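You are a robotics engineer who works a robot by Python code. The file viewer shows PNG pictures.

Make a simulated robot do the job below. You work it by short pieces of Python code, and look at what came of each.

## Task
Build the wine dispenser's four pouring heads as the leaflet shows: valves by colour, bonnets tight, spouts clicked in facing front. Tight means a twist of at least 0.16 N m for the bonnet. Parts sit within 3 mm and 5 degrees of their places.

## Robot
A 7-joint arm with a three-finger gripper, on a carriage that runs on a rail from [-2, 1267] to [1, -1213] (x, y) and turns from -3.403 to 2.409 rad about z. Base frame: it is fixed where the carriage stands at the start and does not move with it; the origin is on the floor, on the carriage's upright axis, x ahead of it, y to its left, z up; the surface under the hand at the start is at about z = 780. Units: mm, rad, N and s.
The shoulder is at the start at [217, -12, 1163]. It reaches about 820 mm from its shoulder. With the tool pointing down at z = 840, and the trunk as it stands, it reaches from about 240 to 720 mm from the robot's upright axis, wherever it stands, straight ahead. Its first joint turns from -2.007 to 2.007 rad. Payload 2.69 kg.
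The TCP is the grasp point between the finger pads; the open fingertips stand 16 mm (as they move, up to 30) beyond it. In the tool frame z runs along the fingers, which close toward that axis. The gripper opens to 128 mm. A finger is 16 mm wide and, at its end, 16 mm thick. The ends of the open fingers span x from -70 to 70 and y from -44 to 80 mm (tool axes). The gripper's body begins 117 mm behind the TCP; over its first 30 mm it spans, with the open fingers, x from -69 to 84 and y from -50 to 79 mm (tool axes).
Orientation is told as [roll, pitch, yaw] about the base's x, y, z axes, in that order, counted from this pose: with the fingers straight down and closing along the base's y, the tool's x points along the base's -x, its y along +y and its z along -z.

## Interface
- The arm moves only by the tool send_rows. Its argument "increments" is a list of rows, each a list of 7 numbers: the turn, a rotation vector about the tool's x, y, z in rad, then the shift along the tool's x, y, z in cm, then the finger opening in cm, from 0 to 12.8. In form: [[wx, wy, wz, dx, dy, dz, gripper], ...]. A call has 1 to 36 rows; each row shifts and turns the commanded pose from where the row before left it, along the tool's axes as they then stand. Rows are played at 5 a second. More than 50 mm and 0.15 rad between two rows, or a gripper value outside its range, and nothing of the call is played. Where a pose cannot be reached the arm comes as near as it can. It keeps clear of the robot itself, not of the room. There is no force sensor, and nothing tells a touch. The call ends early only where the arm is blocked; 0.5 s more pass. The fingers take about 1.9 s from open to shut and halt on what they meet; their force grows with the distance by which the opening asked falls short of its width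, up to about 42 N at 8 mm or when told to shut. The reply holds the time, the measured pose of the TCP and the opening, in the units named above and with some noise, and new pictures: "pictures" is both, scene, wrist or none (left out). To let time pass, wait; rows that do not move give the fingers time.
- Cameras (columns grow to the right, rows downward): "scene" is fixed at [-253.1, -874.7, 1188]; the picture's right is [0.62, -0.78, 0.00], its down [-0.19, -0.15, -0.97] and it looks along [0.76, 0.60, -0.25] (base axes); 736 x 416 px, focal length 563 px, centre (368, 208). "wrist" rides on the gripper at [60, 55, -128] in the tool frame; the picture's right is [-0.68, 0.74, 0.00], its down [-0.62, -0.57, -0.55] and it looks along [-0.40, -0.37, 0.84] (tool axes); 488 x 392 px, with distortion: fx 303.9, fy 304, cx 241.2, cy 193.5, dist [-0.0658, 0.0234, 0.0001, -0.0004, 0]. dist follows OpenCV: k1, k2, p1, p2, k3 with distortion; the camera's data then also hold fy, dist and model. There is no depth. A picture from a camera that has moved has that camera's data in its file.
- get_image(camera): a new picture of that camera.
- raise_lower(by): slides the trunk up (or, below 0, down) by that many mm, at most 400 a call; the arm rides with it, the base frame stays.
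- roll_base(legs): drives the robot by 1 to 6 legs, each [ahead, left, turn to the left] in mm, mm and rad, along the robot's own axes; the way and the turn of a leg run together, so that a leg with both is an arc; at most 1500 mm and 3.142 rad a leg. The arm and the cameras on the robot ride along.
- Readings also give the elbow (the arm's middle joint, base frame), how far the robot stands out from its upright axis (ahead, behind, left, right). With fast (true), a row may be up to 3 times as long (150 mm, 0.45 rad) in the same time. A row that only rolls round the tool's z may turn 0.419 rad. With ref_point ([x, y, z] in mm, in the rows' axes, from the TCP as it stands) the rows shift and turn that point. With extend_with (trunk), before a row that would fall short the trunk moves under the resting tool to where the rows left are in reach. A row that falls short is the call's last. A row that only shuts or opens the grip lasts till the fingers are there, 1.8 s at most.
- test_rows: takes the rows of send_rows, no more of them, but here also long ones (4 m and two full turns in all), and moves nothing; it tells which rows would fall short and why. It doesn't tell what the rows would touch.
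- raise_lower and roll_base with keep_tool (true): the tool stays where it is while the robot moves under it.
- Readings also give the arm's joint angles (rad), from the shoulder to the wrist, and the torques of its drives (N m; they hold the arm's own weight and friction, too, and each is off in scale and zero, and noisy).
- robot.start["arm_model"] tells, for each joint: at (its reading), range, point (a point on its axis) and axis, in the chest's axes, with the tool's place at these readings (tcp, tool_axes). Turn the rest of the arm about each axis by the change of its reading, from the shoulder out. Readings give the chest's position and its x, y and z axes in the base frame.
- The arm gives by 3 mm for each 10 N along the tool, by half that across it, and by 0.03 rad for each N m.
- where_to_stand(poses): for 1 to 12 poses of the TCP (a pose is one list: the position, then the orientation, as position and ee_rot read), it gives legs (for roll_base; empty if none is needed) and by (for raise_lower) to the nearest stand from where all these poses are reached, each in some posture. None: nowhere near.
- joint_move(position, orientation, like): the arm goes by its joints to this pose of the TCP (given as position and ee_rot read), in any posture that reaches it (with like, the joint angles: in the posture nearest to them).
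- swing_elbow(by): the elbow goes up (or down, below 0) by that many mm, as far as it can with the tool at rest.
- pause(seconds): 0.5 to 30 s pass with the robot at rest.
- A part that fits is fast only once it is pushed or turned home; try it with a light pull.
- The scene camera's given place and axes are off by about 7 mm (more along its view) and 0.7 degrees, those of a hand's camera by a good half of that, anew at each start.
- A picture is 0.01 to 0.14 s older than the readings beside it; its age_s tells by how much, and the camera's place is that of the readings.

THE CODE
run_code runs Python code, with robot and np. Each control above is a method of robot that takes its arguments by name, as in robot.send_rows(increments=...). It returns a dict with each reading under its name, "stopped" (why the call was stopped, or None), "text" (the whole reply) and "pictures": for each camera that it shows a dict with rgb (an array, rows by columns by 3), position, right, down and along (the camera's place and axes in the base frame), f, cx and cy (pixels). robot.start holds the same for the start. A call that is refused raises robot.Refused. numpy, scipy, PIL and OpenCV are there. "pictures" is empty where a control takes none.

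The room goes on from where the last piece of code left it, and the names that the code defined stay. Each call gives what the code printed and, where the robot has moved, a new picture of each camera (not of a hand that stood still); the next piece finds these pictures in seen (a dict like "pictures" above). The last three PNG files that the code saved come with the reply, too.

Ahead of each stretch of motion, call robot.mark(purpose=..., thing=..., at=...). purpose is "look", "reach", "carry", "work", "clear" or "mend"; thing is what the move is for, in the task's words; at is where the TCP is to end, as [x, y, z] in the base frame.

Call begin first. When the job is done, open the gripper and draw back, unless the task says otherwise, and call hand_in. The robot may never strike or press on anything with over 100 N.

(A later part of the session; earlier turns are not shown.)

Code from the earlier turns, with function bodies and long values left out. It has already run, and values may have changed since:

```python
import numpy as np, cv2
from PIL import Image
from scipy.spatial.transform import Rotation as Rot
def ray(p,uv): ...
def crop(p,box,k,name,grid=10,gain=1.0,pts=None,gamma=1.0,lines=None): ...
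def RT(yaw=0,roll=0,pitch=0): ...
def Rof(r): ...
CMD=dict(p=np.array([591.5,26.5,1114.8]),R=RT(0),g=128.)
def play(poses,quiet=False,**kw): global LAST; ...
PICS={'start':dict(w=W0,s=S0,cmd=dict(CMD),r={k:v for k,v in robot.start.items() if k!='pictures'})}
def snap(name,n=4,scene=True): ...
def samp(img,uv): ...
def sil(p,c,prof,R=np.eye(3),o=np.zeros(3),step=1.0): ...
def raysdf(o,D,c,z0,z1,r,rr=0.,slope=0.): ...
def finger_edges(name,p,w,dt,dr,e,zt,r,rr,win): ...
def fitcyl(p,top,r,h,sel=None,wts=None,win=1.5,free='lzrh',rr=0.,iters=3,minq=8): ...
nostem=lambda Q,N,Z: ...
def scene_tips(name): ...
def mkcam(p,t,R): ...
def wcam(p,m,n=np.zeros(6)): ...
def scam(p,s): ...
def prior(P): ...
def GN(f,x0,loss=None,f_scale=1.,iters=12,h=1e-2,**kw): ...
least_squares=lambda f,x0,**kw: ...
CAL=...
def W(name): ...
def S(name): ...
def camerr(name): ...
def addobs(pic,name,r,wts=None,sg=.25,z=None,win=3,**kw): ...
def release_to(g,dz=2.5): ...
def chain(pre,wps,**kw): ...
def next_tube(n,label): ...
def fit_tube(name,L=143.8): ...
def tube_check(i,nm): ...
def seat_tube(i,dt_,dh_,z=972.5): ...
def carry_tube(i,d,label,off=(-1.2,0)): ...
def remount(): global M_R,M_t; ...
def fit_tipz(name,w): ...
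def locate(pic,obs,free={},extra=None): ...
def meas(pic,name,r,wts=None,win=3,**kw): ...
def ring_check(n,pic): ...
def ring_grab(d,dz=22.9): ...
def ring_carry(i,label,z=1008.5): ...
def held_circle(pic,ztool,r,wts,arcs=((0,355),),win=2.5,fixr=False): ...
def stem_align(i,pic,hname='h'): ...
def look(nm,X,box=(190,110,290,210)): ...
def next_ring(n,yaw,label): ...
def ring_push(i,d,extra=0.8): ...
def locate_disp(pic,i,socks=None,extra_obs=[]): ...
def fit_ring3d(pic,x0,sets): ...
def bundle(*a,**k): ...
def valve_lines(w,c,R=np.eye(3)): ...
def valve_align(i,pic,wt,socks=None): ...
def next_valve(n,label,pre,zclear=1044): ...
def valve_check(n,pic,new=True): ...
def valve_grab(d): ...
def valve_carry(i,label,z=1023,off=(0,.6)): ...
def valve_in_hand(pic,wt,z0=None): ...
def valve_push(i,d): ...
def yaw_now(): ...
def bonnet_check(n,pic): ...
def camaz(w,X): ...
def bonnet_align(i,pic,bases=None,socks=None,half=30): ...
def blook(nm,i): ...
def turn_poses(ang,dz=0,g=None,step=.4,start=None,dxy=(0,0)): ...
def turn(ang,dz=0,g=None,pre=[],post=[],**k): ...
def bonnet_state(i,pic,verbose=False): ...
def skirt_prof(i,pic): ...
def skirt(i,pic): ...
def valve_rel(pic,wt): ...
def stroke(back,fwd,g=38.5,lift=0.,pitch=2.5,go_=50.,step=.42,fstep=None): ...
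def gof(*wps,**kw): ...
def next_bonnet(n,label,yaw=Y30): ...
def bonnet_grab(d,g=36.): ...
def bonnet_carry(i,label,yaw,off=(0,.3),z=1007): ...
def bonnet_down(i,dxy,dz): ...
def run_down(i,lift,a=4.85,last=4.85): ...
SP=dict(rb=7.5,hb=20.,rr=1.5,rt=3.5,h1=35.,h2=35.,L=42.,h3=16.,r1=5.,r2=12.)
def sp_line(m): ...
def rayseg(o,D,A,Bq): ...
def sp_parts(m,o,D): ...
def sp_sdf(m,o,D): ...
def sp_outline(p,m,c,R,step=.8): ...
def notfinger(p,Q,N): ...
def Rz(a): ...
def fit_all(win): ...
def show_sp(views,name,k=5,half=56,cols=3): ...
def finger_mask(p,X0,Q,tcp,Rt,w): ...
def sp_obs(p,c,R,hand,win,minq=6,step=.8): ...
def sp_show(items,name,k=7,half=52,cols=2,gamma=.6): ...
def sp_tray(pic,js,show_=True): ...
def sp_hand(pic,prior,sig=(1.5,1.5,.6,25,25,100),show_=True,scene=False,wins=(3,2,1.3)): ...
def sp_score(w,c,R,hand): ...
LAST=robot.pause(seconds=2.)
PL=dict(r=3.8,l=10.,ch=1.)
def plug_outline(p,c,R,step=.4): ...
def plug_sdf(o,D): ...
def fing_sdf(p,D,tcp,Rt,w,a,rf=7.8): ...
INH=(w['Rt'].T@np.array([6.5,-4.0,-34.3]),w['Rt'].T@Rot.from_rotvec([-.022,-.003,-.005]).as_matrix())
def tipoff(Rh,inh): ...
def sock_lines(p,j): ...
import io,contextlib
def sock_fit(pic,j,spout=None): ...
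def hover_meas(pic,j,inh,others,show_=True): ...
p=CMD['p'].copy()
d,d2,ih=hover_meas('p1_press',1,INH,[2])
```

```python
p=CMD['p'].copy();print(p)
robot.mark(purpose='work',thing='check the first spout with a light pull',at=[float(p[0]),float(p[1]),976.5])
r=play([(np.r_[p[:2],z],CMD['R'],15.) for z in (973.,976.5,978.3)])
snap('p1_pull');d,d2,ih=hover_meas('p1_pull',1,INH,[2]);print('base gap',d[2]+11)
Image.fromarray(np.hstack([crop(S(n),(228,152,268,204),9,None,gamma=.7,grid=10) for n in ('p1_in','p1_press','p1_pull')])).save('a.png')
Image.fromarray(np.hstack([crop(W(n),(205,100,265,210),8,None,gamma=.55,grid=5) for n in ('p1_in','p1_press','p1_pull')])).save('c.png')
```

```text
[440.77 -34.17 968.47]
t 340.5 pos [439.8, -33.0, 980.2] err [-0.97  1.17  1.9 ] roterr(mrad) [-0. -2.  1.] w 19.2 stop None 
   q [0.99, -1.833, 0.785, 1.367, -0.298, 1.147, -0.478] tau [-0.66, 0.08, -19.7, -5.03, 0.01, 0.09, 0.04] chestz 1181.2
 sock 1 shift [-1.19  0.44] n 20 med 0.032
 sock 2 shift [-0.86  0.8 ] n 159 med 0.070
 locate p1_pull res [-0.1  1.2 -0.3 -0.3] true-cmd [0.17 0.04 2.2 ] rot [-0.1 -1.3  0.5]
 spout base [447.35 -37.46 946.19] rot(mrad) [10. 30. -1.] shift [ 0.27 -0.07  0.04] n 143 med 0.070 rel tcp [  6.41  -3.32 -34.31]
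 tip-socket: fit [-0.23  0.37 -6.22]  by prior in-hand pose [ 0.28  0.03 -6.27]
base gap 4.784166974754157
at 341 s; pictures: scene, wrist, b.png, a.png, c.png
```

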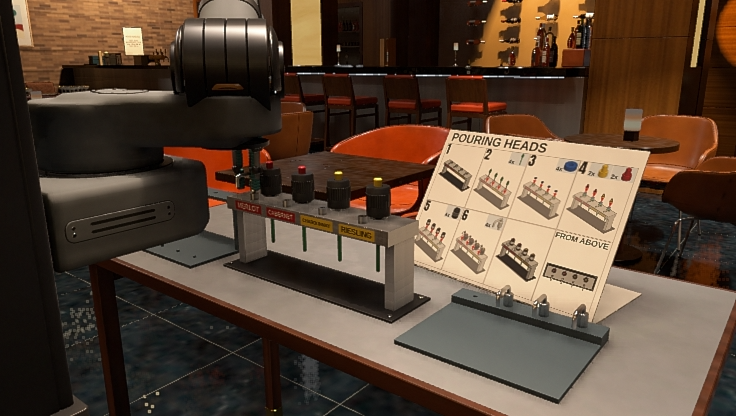

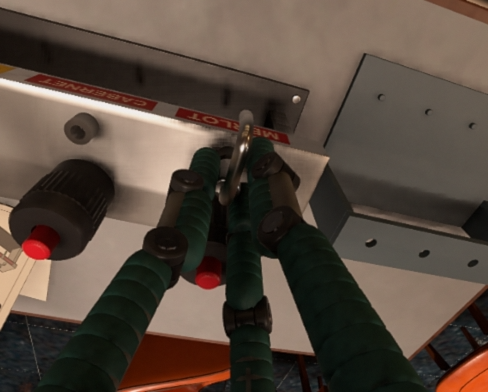

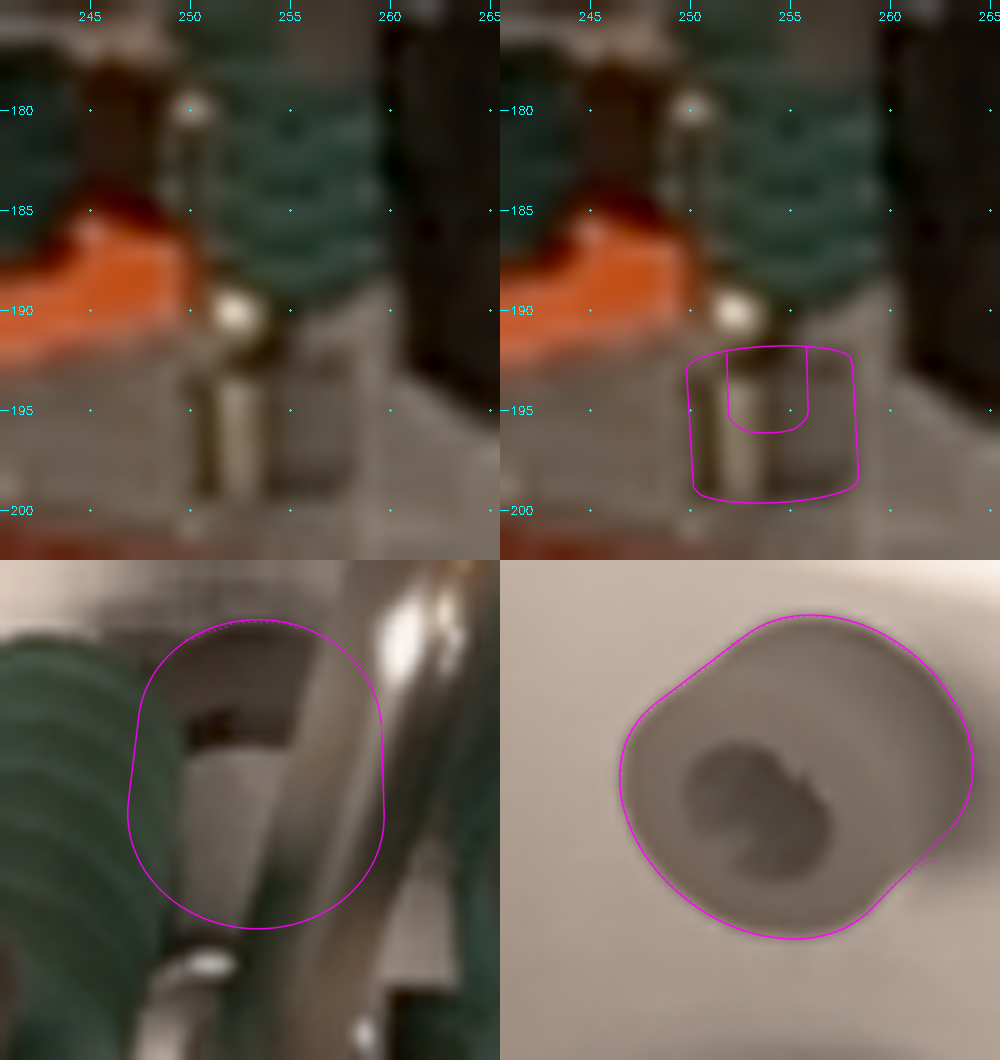

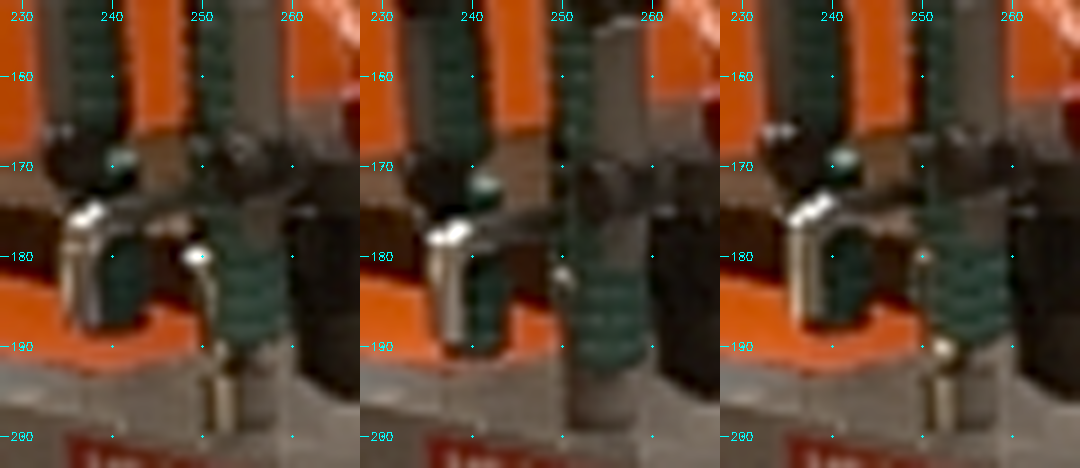

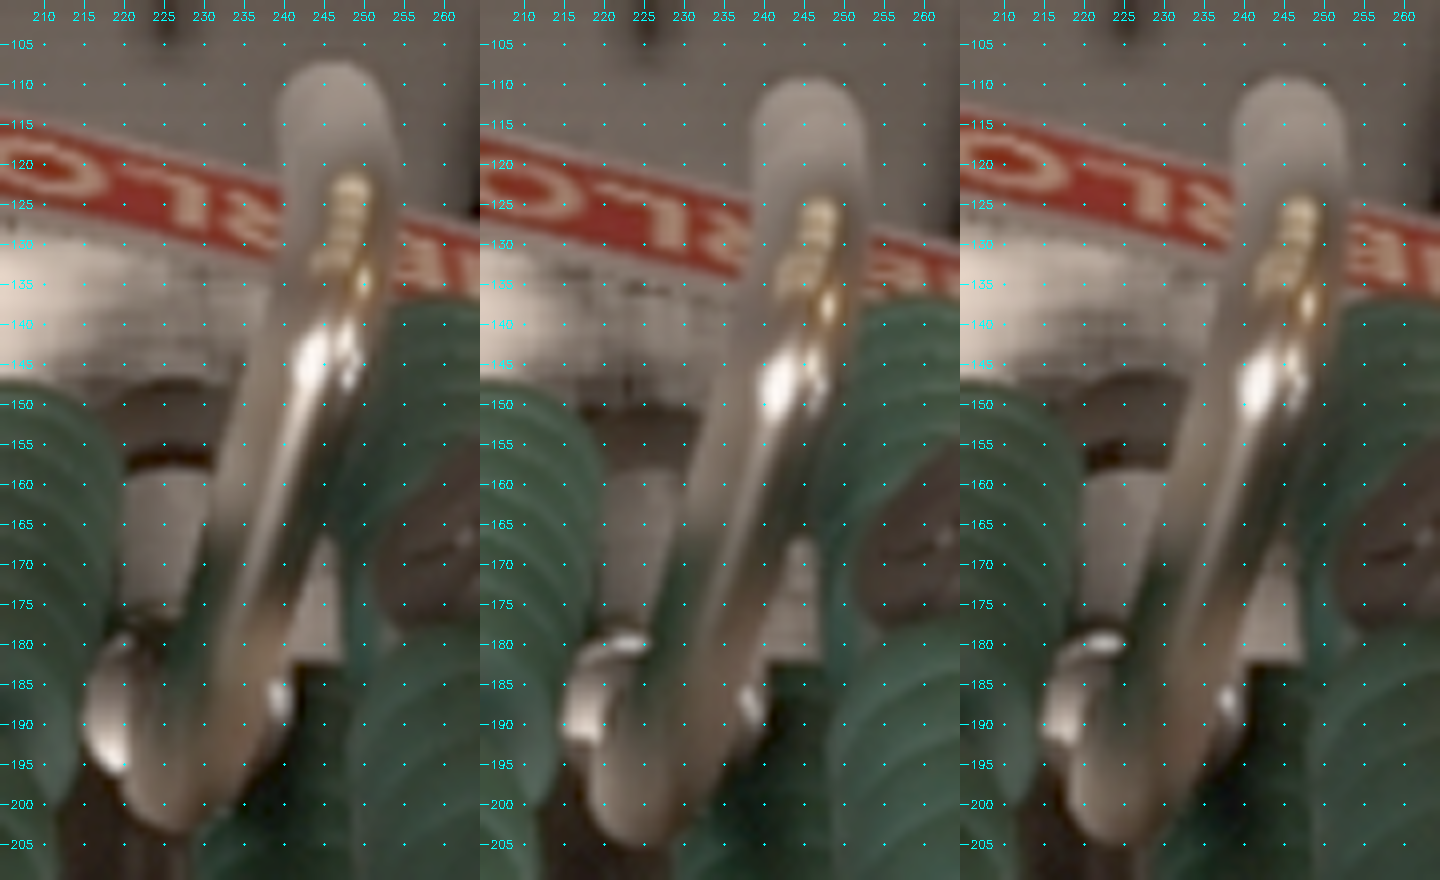

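```python
def track(a,b,box,mask=None,x0=(0,0)):
    A=a['rgb'].astype(float);Bq=b['rgb'].astype(float);u,v=np.meshgrid(np.arange(box[0],box[2]),np.arange(box[1],box[3]));U=np.stack([u,v],-1).reshape(-1,2).astype(float)
    I=np.sqrt(samp(A,U)+4)
    def f(x):
        J=np.sqrt(samp(Bq,U+x[:2])+4);return ((J*(1+x[2]/20)+x[3]/5)-I).ravel()
    best=min(((np.abs(f(np.array([x0[0]+i,x0[1]+j,0,0]))).mean(),i,j) for i in range(-2,3) for j in range(-4,5)))
    return GN(f,[x0[0]+best[1],x0[1]+best[2],0,0],loss='s',f_scale=.3,h=.05).x[:2]
for n in ('p1_hover','p1_low','p1_press','p1_pull'):
    z=PICS[n]['cmd']['p'][2]-PICS['p1_in']['cmd']['p'][2];x0=(0,round(-z/1.95) if n!='p1_press' else 2)
    print(n,'cmd dz %.1f'%z,'finger B',track(S('p1_in'),S(n),(252,178,259,190),x0=x0),'knuckle C',track(S('p1_in'),S(n),(231,162,244,174),x0=x0),'leg',track(S('p1_in'),S(n),(234,173,241,188),x0=x0),'W z',W(n)['tcp'][2].round(2),PICS[n]['r']['position'][2],PICS[n]['r']['joint torques'])
Image.fromarray(np.hstack([crop(S(n),(230,160,266,202),13,None,gamma=.6,grid=5) for n in ('p1_in','p1_press','p1_pull')])).save('a.png')
Image.fromarray(np.hstack([crop(W(n),(210,138,240,170),16,None,gamma=.5,grid=5) for n in ('p1_in','p1_press','p1_pull')])).save('c.png')
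```

```text
p1_hover cmd dz 11.0 finger B [ 0.27 -6.87] knuckle C [ 0.14 -6.48] leg [ 0.25 -6.52] W z 992.98 992.8 [0.21, -0.96, -20.29, -4.69, 0.2, -0.08, 0.07]
p1_low cmd dz 6.5 finger B [-1.   -6.89] knuckle C [-0.51 -3.37] leg [-0.65 -3.53] W z 987.82 987.5 [0.31, -0.93, -20.2, -4.62, 0.2, -0.06, 0.04]
p1_press cmd dz -10.8 finger B [0.95 2.18] knuckle C [0.13 2.06] leg [0.58 1.86] W z 976.7 976.9 [-0.39, -0.38, -13.15, -3.11, -0.11, -0.45, 0.13]
p1_pull cmd dz -1.0 finger B [ 0.48 -0.34] knuckle C [ 0.19 -0.22] leg [ 0.71 -0.88] W z 980.5 980.2 [-0.66, 0.08, -19.7, -5.03, 0.01, 0.09, 0.04]
at 341 s; pictures: a.png, c.png
```

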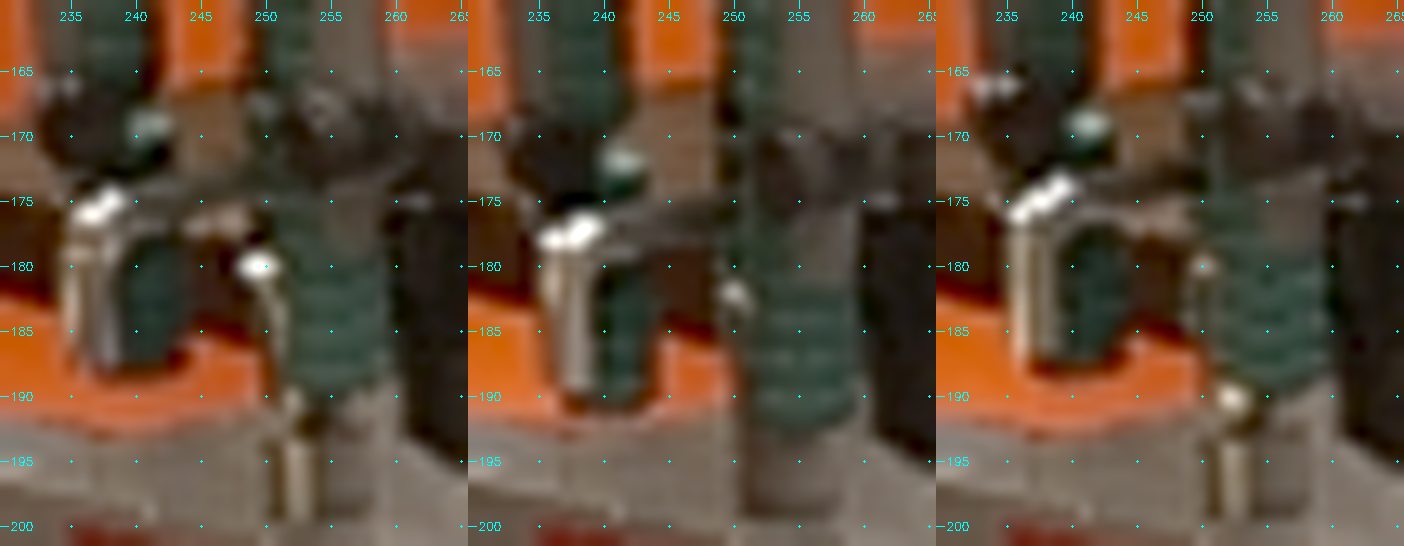

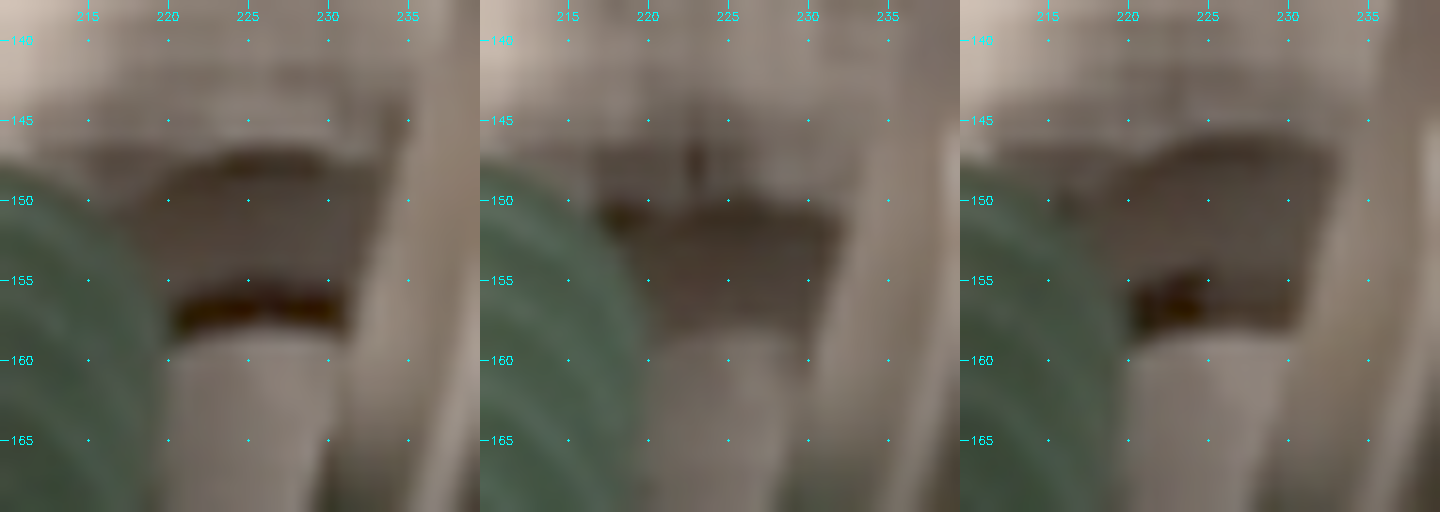

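```python
X=CAL['pts']['sock1'];s=S('p1_press');w=W('p1_press')
Q,N,_=sp_outline(s,SP,X,np.eye(3),step=.5);Q2,_,_=sp_outline(s,SP,X+[0,0,.3],Rot.from_rotvec([.008,.028,0]).as_matrix(),step=.5)
Image.fromarray(np.hstack([crop(s,(230,168,262,202),15,None,gamma=.6,grid=5,pts=q) for q in (None,Q,Q2)])).save('a.png')
# upright model, free translation only
c,R,_=sp_hand('p1_press',(w['Rt'].T@(X-w['tcp']+[-.6,.6,.6]),w['Rt'].T),sig=(2,2,2,.1,.1,30),wins=(2.5,1.5,1.2))
for n in ('p1_press','p1_pull','p1_in','p1_hover'):
    print(n);sp_hand(n,INH,sig=(2,2,2,60,60,60),wins=(2.5,1.5,1.2),show_=False)
```

```text
spout base [447.45 -37.08 941.09] rot(mrad) [ 0.  0. -7.] shift [ 0.8   0.03 -0.93] n 146 med 0.139 rel tcp [  7.53  -3.54 -35.61]
p1_press
 spout base [446.07 -37.03 942.96] rot(mrad) [ 9. 35. -4.] shift [ 0.03 -0.21  0.59] n 141 med 0.055 rel tcp [  6.15  -3.49 -33.74]
p1_pull
 spout base [446.93 -37.53 946.95] rot(mrad) [12. 38. -1.] shift [-0.06 -0.16  0.79] n 144 med 0.059 rel tcp [  5.99  -3.4  -33.55]
p1_in
 spout base [446.09 -37.81 947.67] rot(mrad) [-9. -2.  0.] shift [-0.71 -0.09  1.49] n 149 med 0.062 rel tcp [  5.82  -3.59 -32.85]
p1_hover
 spout base [447.38 -38.13 959.4 ] rot(mrad) [-15.  11.  -3.] shift [-0.71 -0.23  0.76] n 142 med 0.085 rel tcp [  5.69  -3.81 -33.57]
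at 341 s; pictures: a.png, b.png
```

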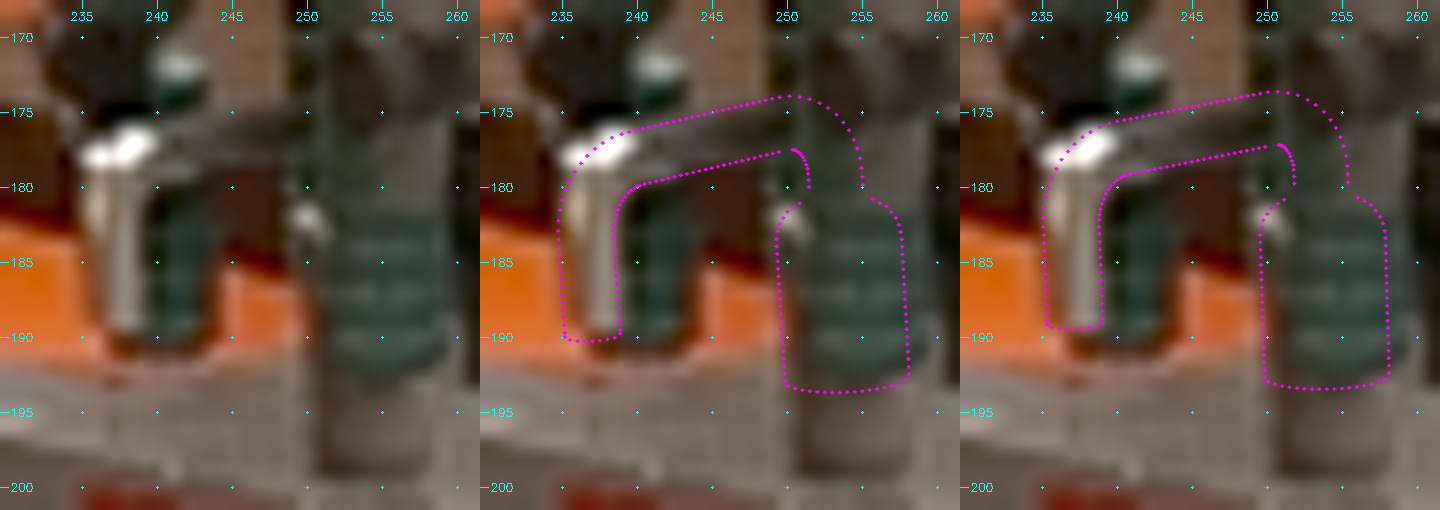

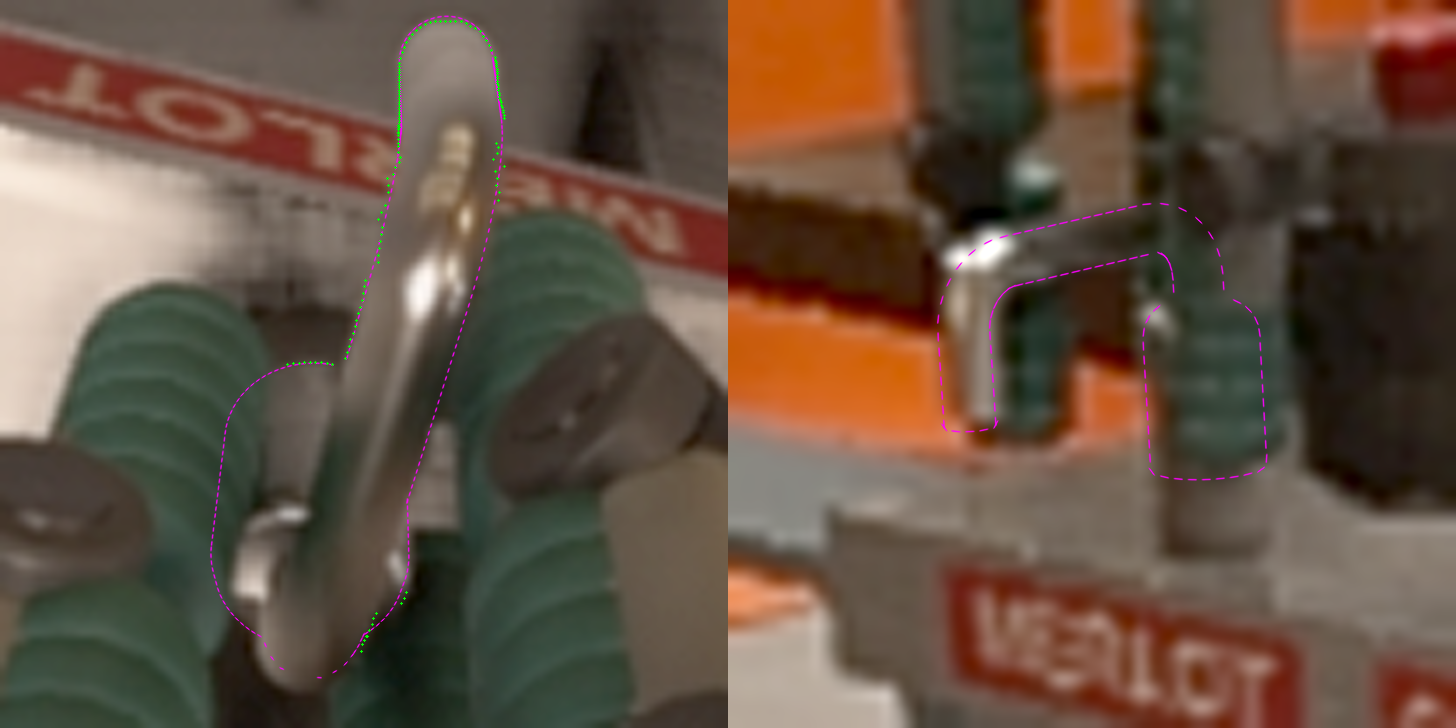

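```python
w=W('p1_pull')
INH=(w['Rt'].T@np.array([6.75,-3.35,-34.4]),w['Rt'].T@Rot.from_rotvec([.004,.018,-.003]).as_matrix())
R0=CMD['R'];R1=Rot.from_rotvec([-.004,-.016,.003]).as_matrix()@R0
p=CMD['p'].copy();sh=tipoff(R0,INH)-tipoff(R1,INH);print(sh)
robot.mark(purpose='mend',thing='lift the first spout clear and put it in again',at=[float(p[0]),float(p[1]),980.])
Rm=Rot.from_rotvec([-.002,-.008,.0015]).as_matrix()@R0
r=play([(p+[0,0,4],R0,15.),(p+sh/2+[0,0,8],Rm,15.),(p+sh+[0,0,10],R1,15.),(p+sh+[0,0,10],R1,15.),(p+sh+[0,0,8.],R1,15.)])
snap('p1_low2');d,d2,ih=hover_meas('p1_low2',1,INH,[2])
```

```text
[-0.74  0.16 -0.12]
t 341.8 pos [440.0, -33.2, 987.9] err [-0.03  0.81  1.72] roterr(mrad) [  3.  -4. 996.] w 19.2 stop None 
   q [0.99, -1.841, 0.764, 1.375, -0.312, 1.152, -0.464] tau [0.37, -0.63, -19.85, -4.53, 0.13, -0.12, 0.07] chestz 1181.2
 sock 1 shift [ 0.57 -0.03] n 32 med 0.037
 sock 2 shift [1.18 0.31] n 160 med 0.058
 locate p1_low2 res [ 0.8  0.8 -0.5 -1. ] true-cmd [-0.88  0.22  1.75] rot [ 1.9 -2.1 -0.5]
 spout base [444.99 -37.37 953.67] rot(mrad) [ 3. 54.  1.] shift [-0.86 -0.19  0.  ] n 136 med 0.079 rel tcp [  5.84  -3.58 -34.26]
 tip-socket: fit [-2.85  0.38  1.27]  by prior in-hand pose [-0.78  0.53  1.24]
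at 342 s; pictures: scene, wrist, b.png
```

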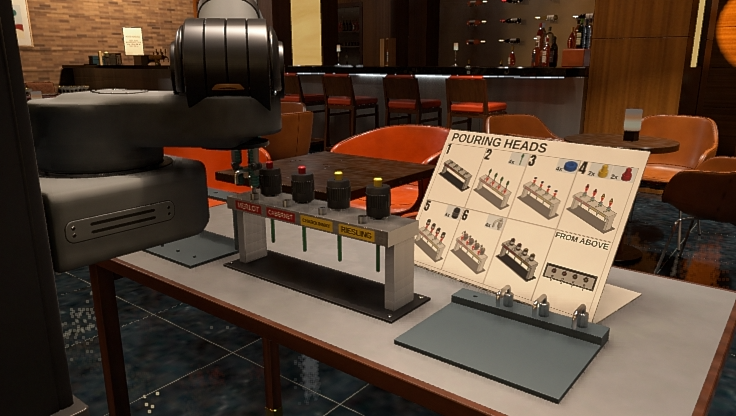

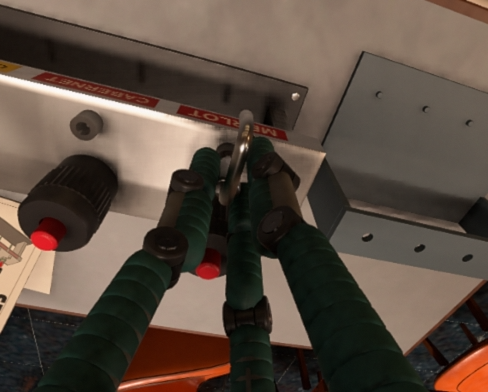

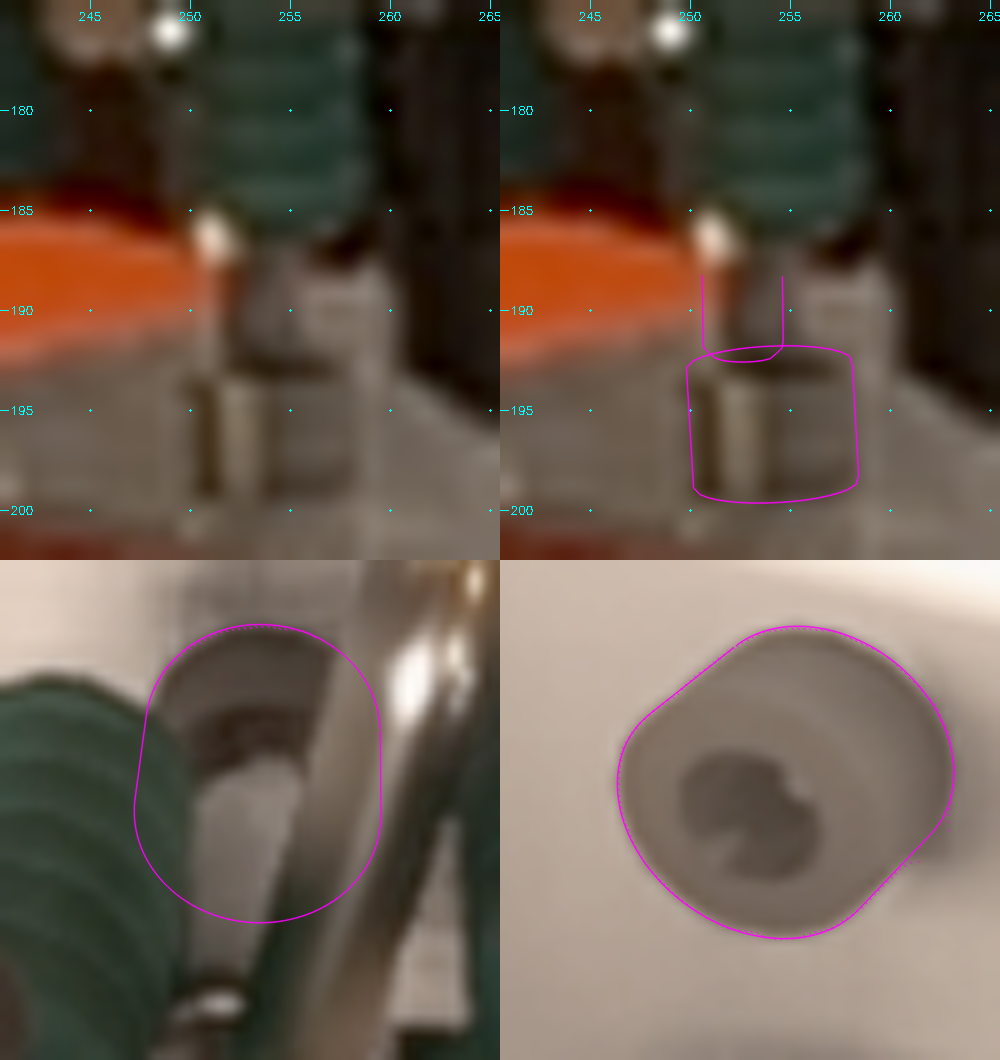

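```python
print(LAST['ee_rot'],LAST['text']); print(Rot.from_matrix(Rof(LAST)@CMD['R'].T).as_rotvec())
Image.fromarray(np.hstack([crop(W(n),(210,140,240,185),12,None,gamma=.5,grid=5) for n in ('p1_up','p1_hover','p1_low','p1_low2')])).save('a.png')
Image.fromarray(np.hstack([crop(W(n),(205,100,265,210),8,None,gamma=.55,grid=5) for n in ('p1_low','p1_pull','p1_low2')])).save('c.png')
```

```text
[-0.003, -0.021, 0.999] t: 341.8
position: [440.0, -33.2, 987.9]
ee_rot: [-0.003, -0.021, 0.999]
gripper_width: 19.2
joint angles: [0.99, -1.841, 0.764, 1.375, -0.312, 1.152, -0.464]
joint torques: [0.37, -0.63, -19.85, -4.53, 0.13, -0.12, 0.07]
elbow: [294.3, -197.7, 1365.3]
joints allow a turn about the tool's z of: [3.665, -2.618]
trunk travel left (down, up): [-800.0, 190.0]
robot x, y, heading: [0.7, -237.6, 0.003]
stands out: [507.0, 219.0, 1714.0, 1187.0]
chest position: [-0.2, -236.8, 1181.2]
chest axes: [[1.0, -0.0016, 0.0], [0.0016, 1.0, -0.0001], [0.0, 0.0001, 1.0]]
[ 0. -0.  1.]
at 342 s; pictures: a.png, c.png
```

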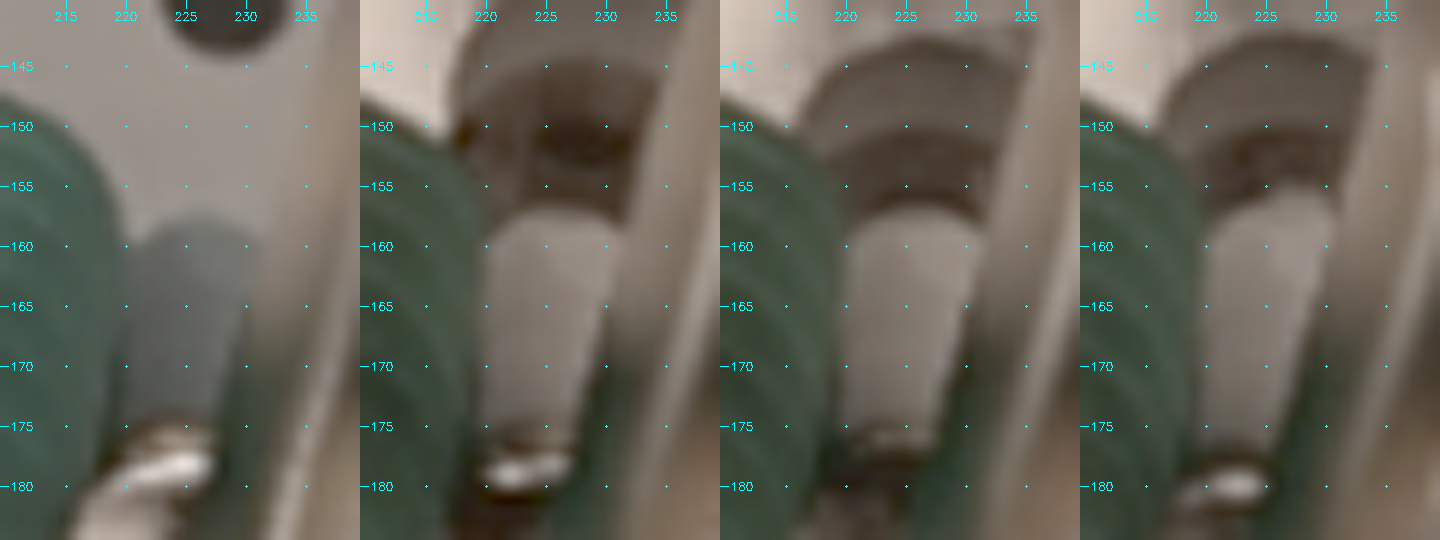

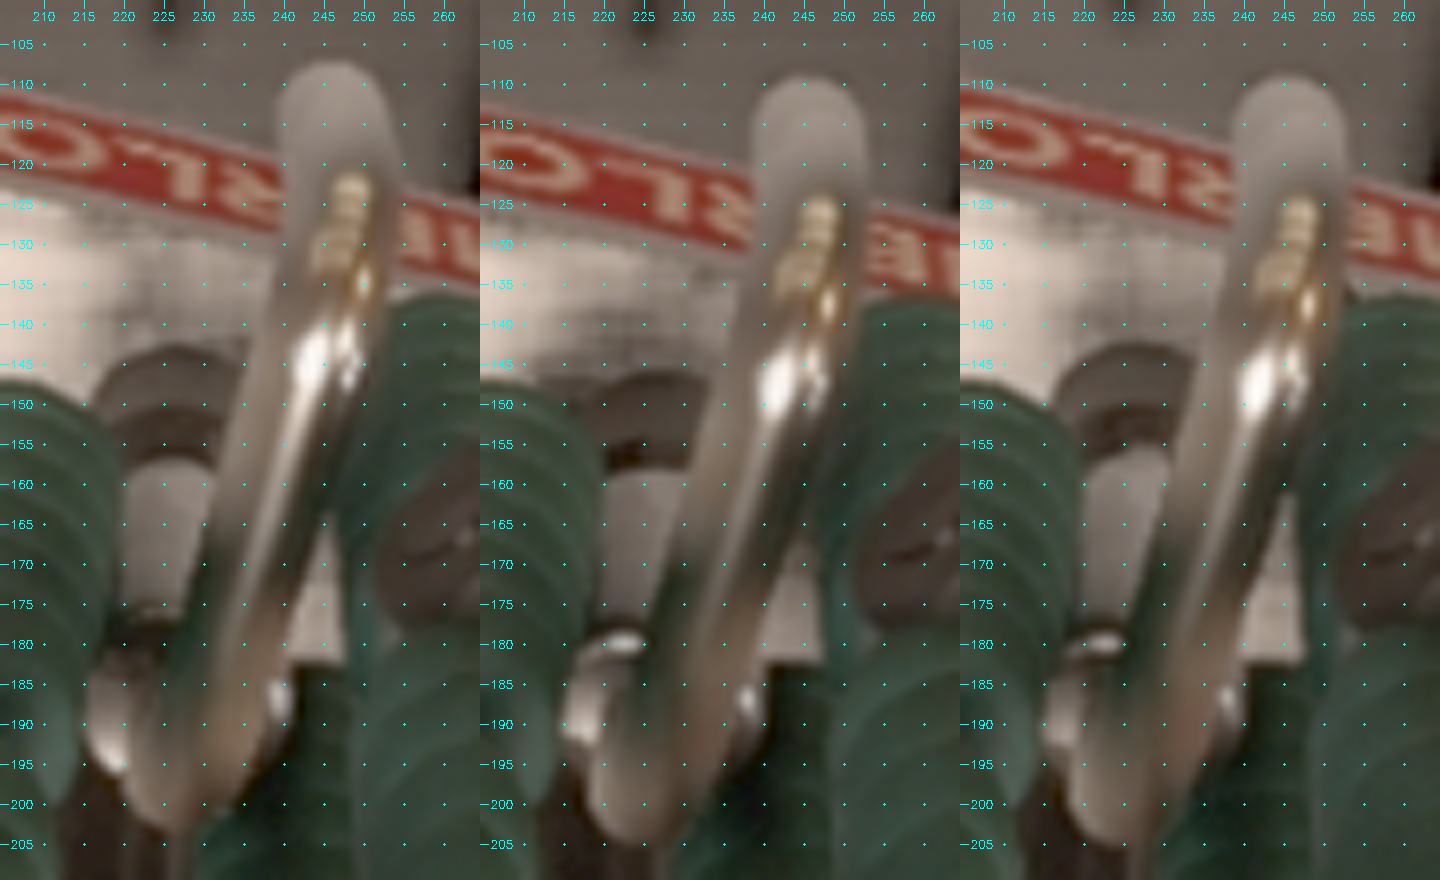

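```python
R0=np.diag([-1.,1.,-1.]);print(Rot.from_matrix(Rof(LAST)@CMD['R'].T).as_rotvec()*1000, np.allclose(RT(0),R0))
_sp_outline0=sp_outline;_sp_sdf0=sp_sdf;PLUG={'on':False}
def plug_sdf(o,D): return raysdf(o,D,[0,0,0],-PL['l'],5,PL['r'],PL['rr'])
PL.update(r=3.9,l=11.,rr=1.)
def sp_sdf(m,o,D):
    d=_sp_sdf0(m,o,D);return np.minimum(d,plug_sdf(o,D)) if PLUG['on'] else d
def plug_outline(p,c,R,step=.4):
    q,nn,Z=sil(p,[0,0],[(-PL['l']+PL['rr']*(1-np.sin(a)),PL['r']-PL['rr']*(1-np.cos(a))) for a in (0,.5,1.,1.57)]+[(0,PL['r'])],R,c,step)
    o=R.T@(p['position']-c);k=(Z<-.5)&(_sp_sdf0(SP,o,ray(p,q)@R)>0)
    return q[k],nn[k]
def sp_outline(p,m,c,R,step=.8):
    Q,N,Kk=_sp_outline0(p,m,c,R,step)
    if PLUG['on']:
        q,nn=plug_outline(p,c,R,step*.6);Q=np.vstack([Q,q]);N=np.vstack([N,nn]);Kk=np.r_[Kk,np.full(len(q),2)]
    return Q,N,Kk
with contextlib.redirect_stdout(io.StringIO()):
    _,_,Ia=sp_hand('p1_in',INH,sig=(2,2,.3,40,40,40),wins=(3,2,1.2),show_=False)
    _,_,Ib=sp_hand('p1_pull',INH,sig=(2,2,.3,40,40,40),wins=(3,2,1.2),show_=False)
PLUG['on']=True;ims=[]
for n,I in (('p1_up',Ia),('p1_hover',Ia),('p1_low',Ia),('p1_low2',Ib)):
    w=W(n);c=w['tcp']+w['Rt']@I[0];R=w['Rt']@I[1];Q,N,_=sp_outline(w,SP,c,R,step=.5)
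    ims.append(crop(w,(214,148,236,168),16,None,gamma=.5,grid=5,pts=Q))
Image.fromarray(np.hstack(ims)).save('a.png')
```

```text
[ 3.08  0.08 -3.98] True
at 342 s; pictures: a.png
```

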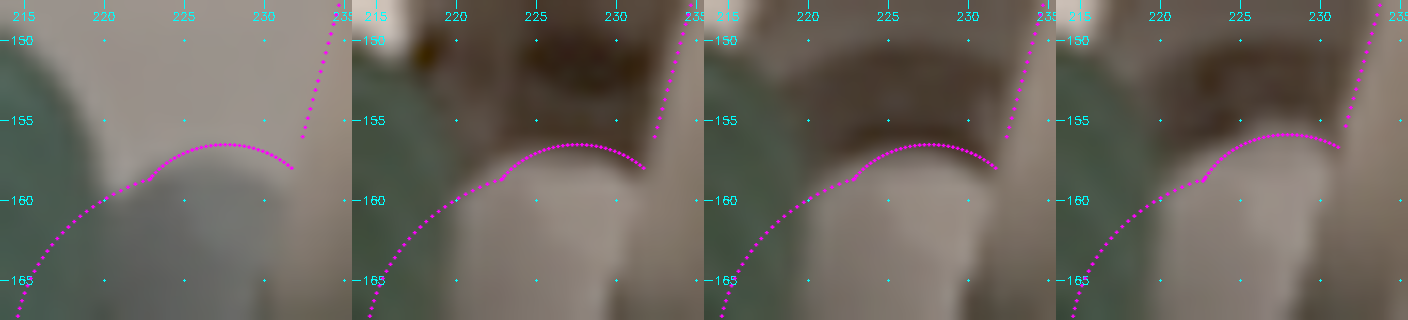

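```python
PL.update(rr=1.15)
for n,I in (('p1_low',Ia),('p1_low2',Ib)):
    d,d2,ih=hover_meas(n,1,I,[2],show_=(n=='p1_low2'))
```

```text
sock 1 shift [-0.26  0.41] n 34 med 0.034
 sock 2 shift [-0.08  0.49] n 159 med 0.084
 locate p1_low res [-0.2  0.5 -0.1 -0.3] true-cmd [0.02 0.14 2.05] rot [-0.4 -0.7  0.6]
 spout base [446.57 -37.47 954.04] rot(mrad) [-15. -22.  -8.] shift [ 0.03 -0.53  0.56] n 166 med 0.092 rel tcp [  6.63  -3.84 -33.78]
 tip-socket: fit [-0.43  0.08  1.63]  by prior in-hand pose [-0.75  0.83  1.07]
 sock 1 shift [ 0.39 -0.04] n 32 med 0.036
 sock 2 shift [0.44 0.34] n 160 med 0.057
 locate p1_low2 res [ 0.9  0.2 -0.6 -0.4] true-cmd [-0.61  0.22  1.82] rot [ 2.5  0.2 -3.3]
 spout base [446.19 -37.47 953.8 ] rot(mrad) [ 5. 20. -8.] shift [-0.07 -0.33  0.05] n 154 med 0.087 rel tcp [  6.77  -3.67 -34.2 ]
 tip-socket: fit [-1.27  0.3   1.39]  by prior in-hand pose [-1.18  0.78  1.35]
at 342 s; pictures: b.png
```

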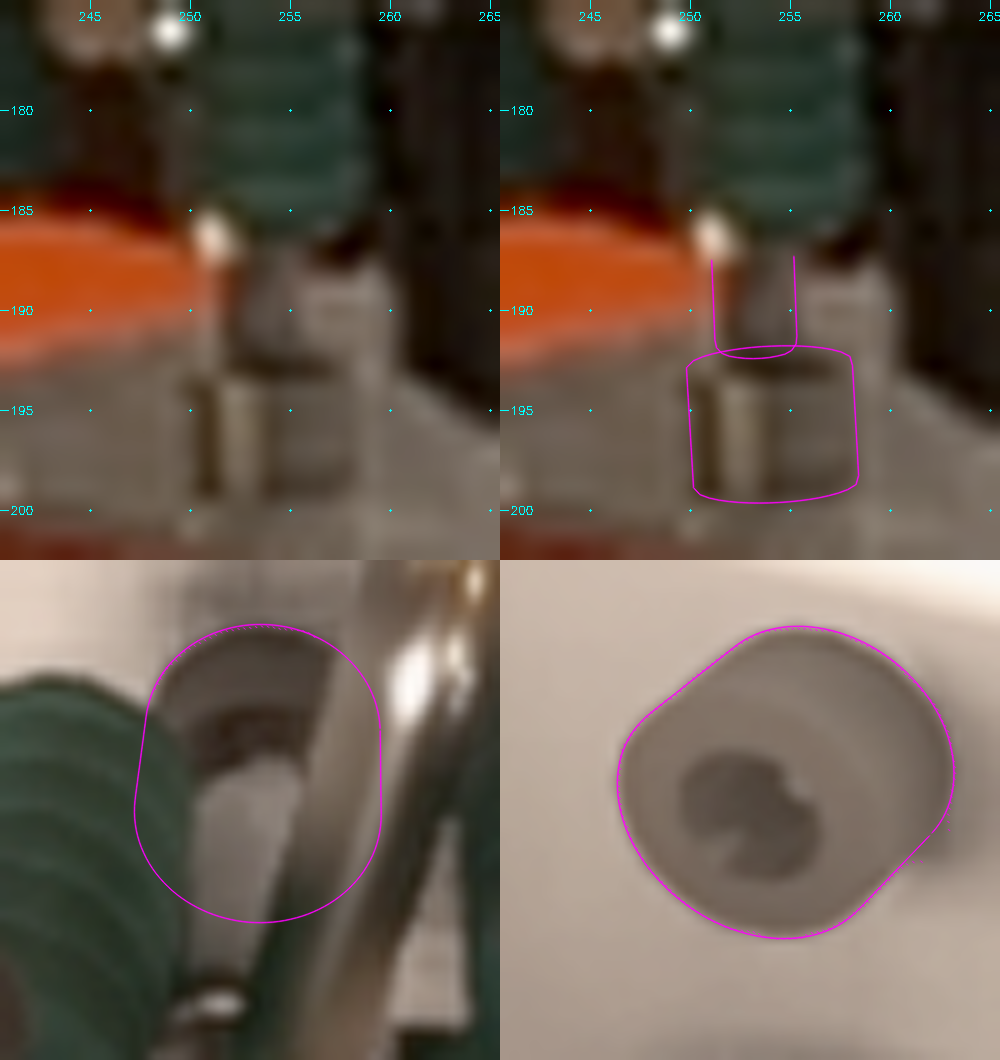

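```python
p=CMD['p'].copy();Rh=CMD['R']
r=play([(p+[.75,-.3,-.4],Rh,15.),(p+[.8,-.35,-3.],Rh,15.),(p+[.8,-.35,-6.5],Rh,15.)])
lag=r['position'][2]-CMD['p'][2];assert lag<3.8,lag
p=CMD['p'].copy()
robot.mark(purpose='work',thing='press the first spout home until it clicks',at=[float(p[0]),float(p[1]),975.7])
r=play([(np.r_[p[0]+.2,p[1]-.1,z],Rh,15.) for z in (976,972.5,969,966,963.8)])
PLUG['on']=False
snap('p1_press2');d,d2,ih=hover_meas('p1_press2',1,Ib,[2]);print('base gap',d[2]+11)
print('knuckle C',track(S('p1_press'),S('p1_press2'),(231,165,244,177)),'leg',track(S('p1_press'),S('p1_press2'),(234,175,241,191)))
Image.fromarray(np.hstack([crop(S(n),(230,160,266,202),13,None,gamma=.6,grid=5) for n in ('p1_press','p1_press2')])).save('a.png')
Image.fromarray(np.hstack([crop(W(n),(205,100,265,210),8,None,gamma=.55,grid=5) for n in ('p1_press','p1_press2')])).save('c.png')
```

```text
t 342.7 pos [440.5, -32.8, 981.4] err [-0.33  1.56  1.72] roterr(mrad) [ 3.  0. -4.] w 19.2 stop None 
   q [0.991, -1.841, 0.778, 1.377, -0.305, 1.133, -0.461] tau [0.39, -0.82, -20.51, -4.76, 0.07, -0.11, 0.07] chestz 1181.2
t 343.9 pos [440.1, -34.2, 974.5] err [-0.93  0.26 10.7 ] roterr(mrad) [ 1. -5. -2.] w 19.2 stop None 
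   q [1.021, -1.871, 0.81, 1.349, -0.309, 1.126, -0.456] tau [-0.23, 0.7, -7.71, -1.77, -0.38, -0.42, 0.02] chestz 1182.3
 sock 2 shift [ 0.57 -0.44] n 161 med 0.102
 locate p1_press2 res [ 0.2 -0.3] true-cmd [-1.28  0.51 10.8 ] rot [ 1.8 -4.3 -2.4]
 spout base [447.4  -37.38 940.41] rot(mrad) [12. 13. -3.] shift [ 0.63 -0.16  0.02] n 134 med 0.053 rel tcp [  7.65  -3.43 -34.19]
 tip-socket: fit [  0.01   0.46 -12.  ]  by prior in-hand pose [ -0.64   0.59 -12.02]
base gap -0.9964408479679605
knuckle C [-0.35  0.22] leg [-0.13  0.01]
at 344 s; pictures: scene, wrist, b.png, a.png, c.png
```

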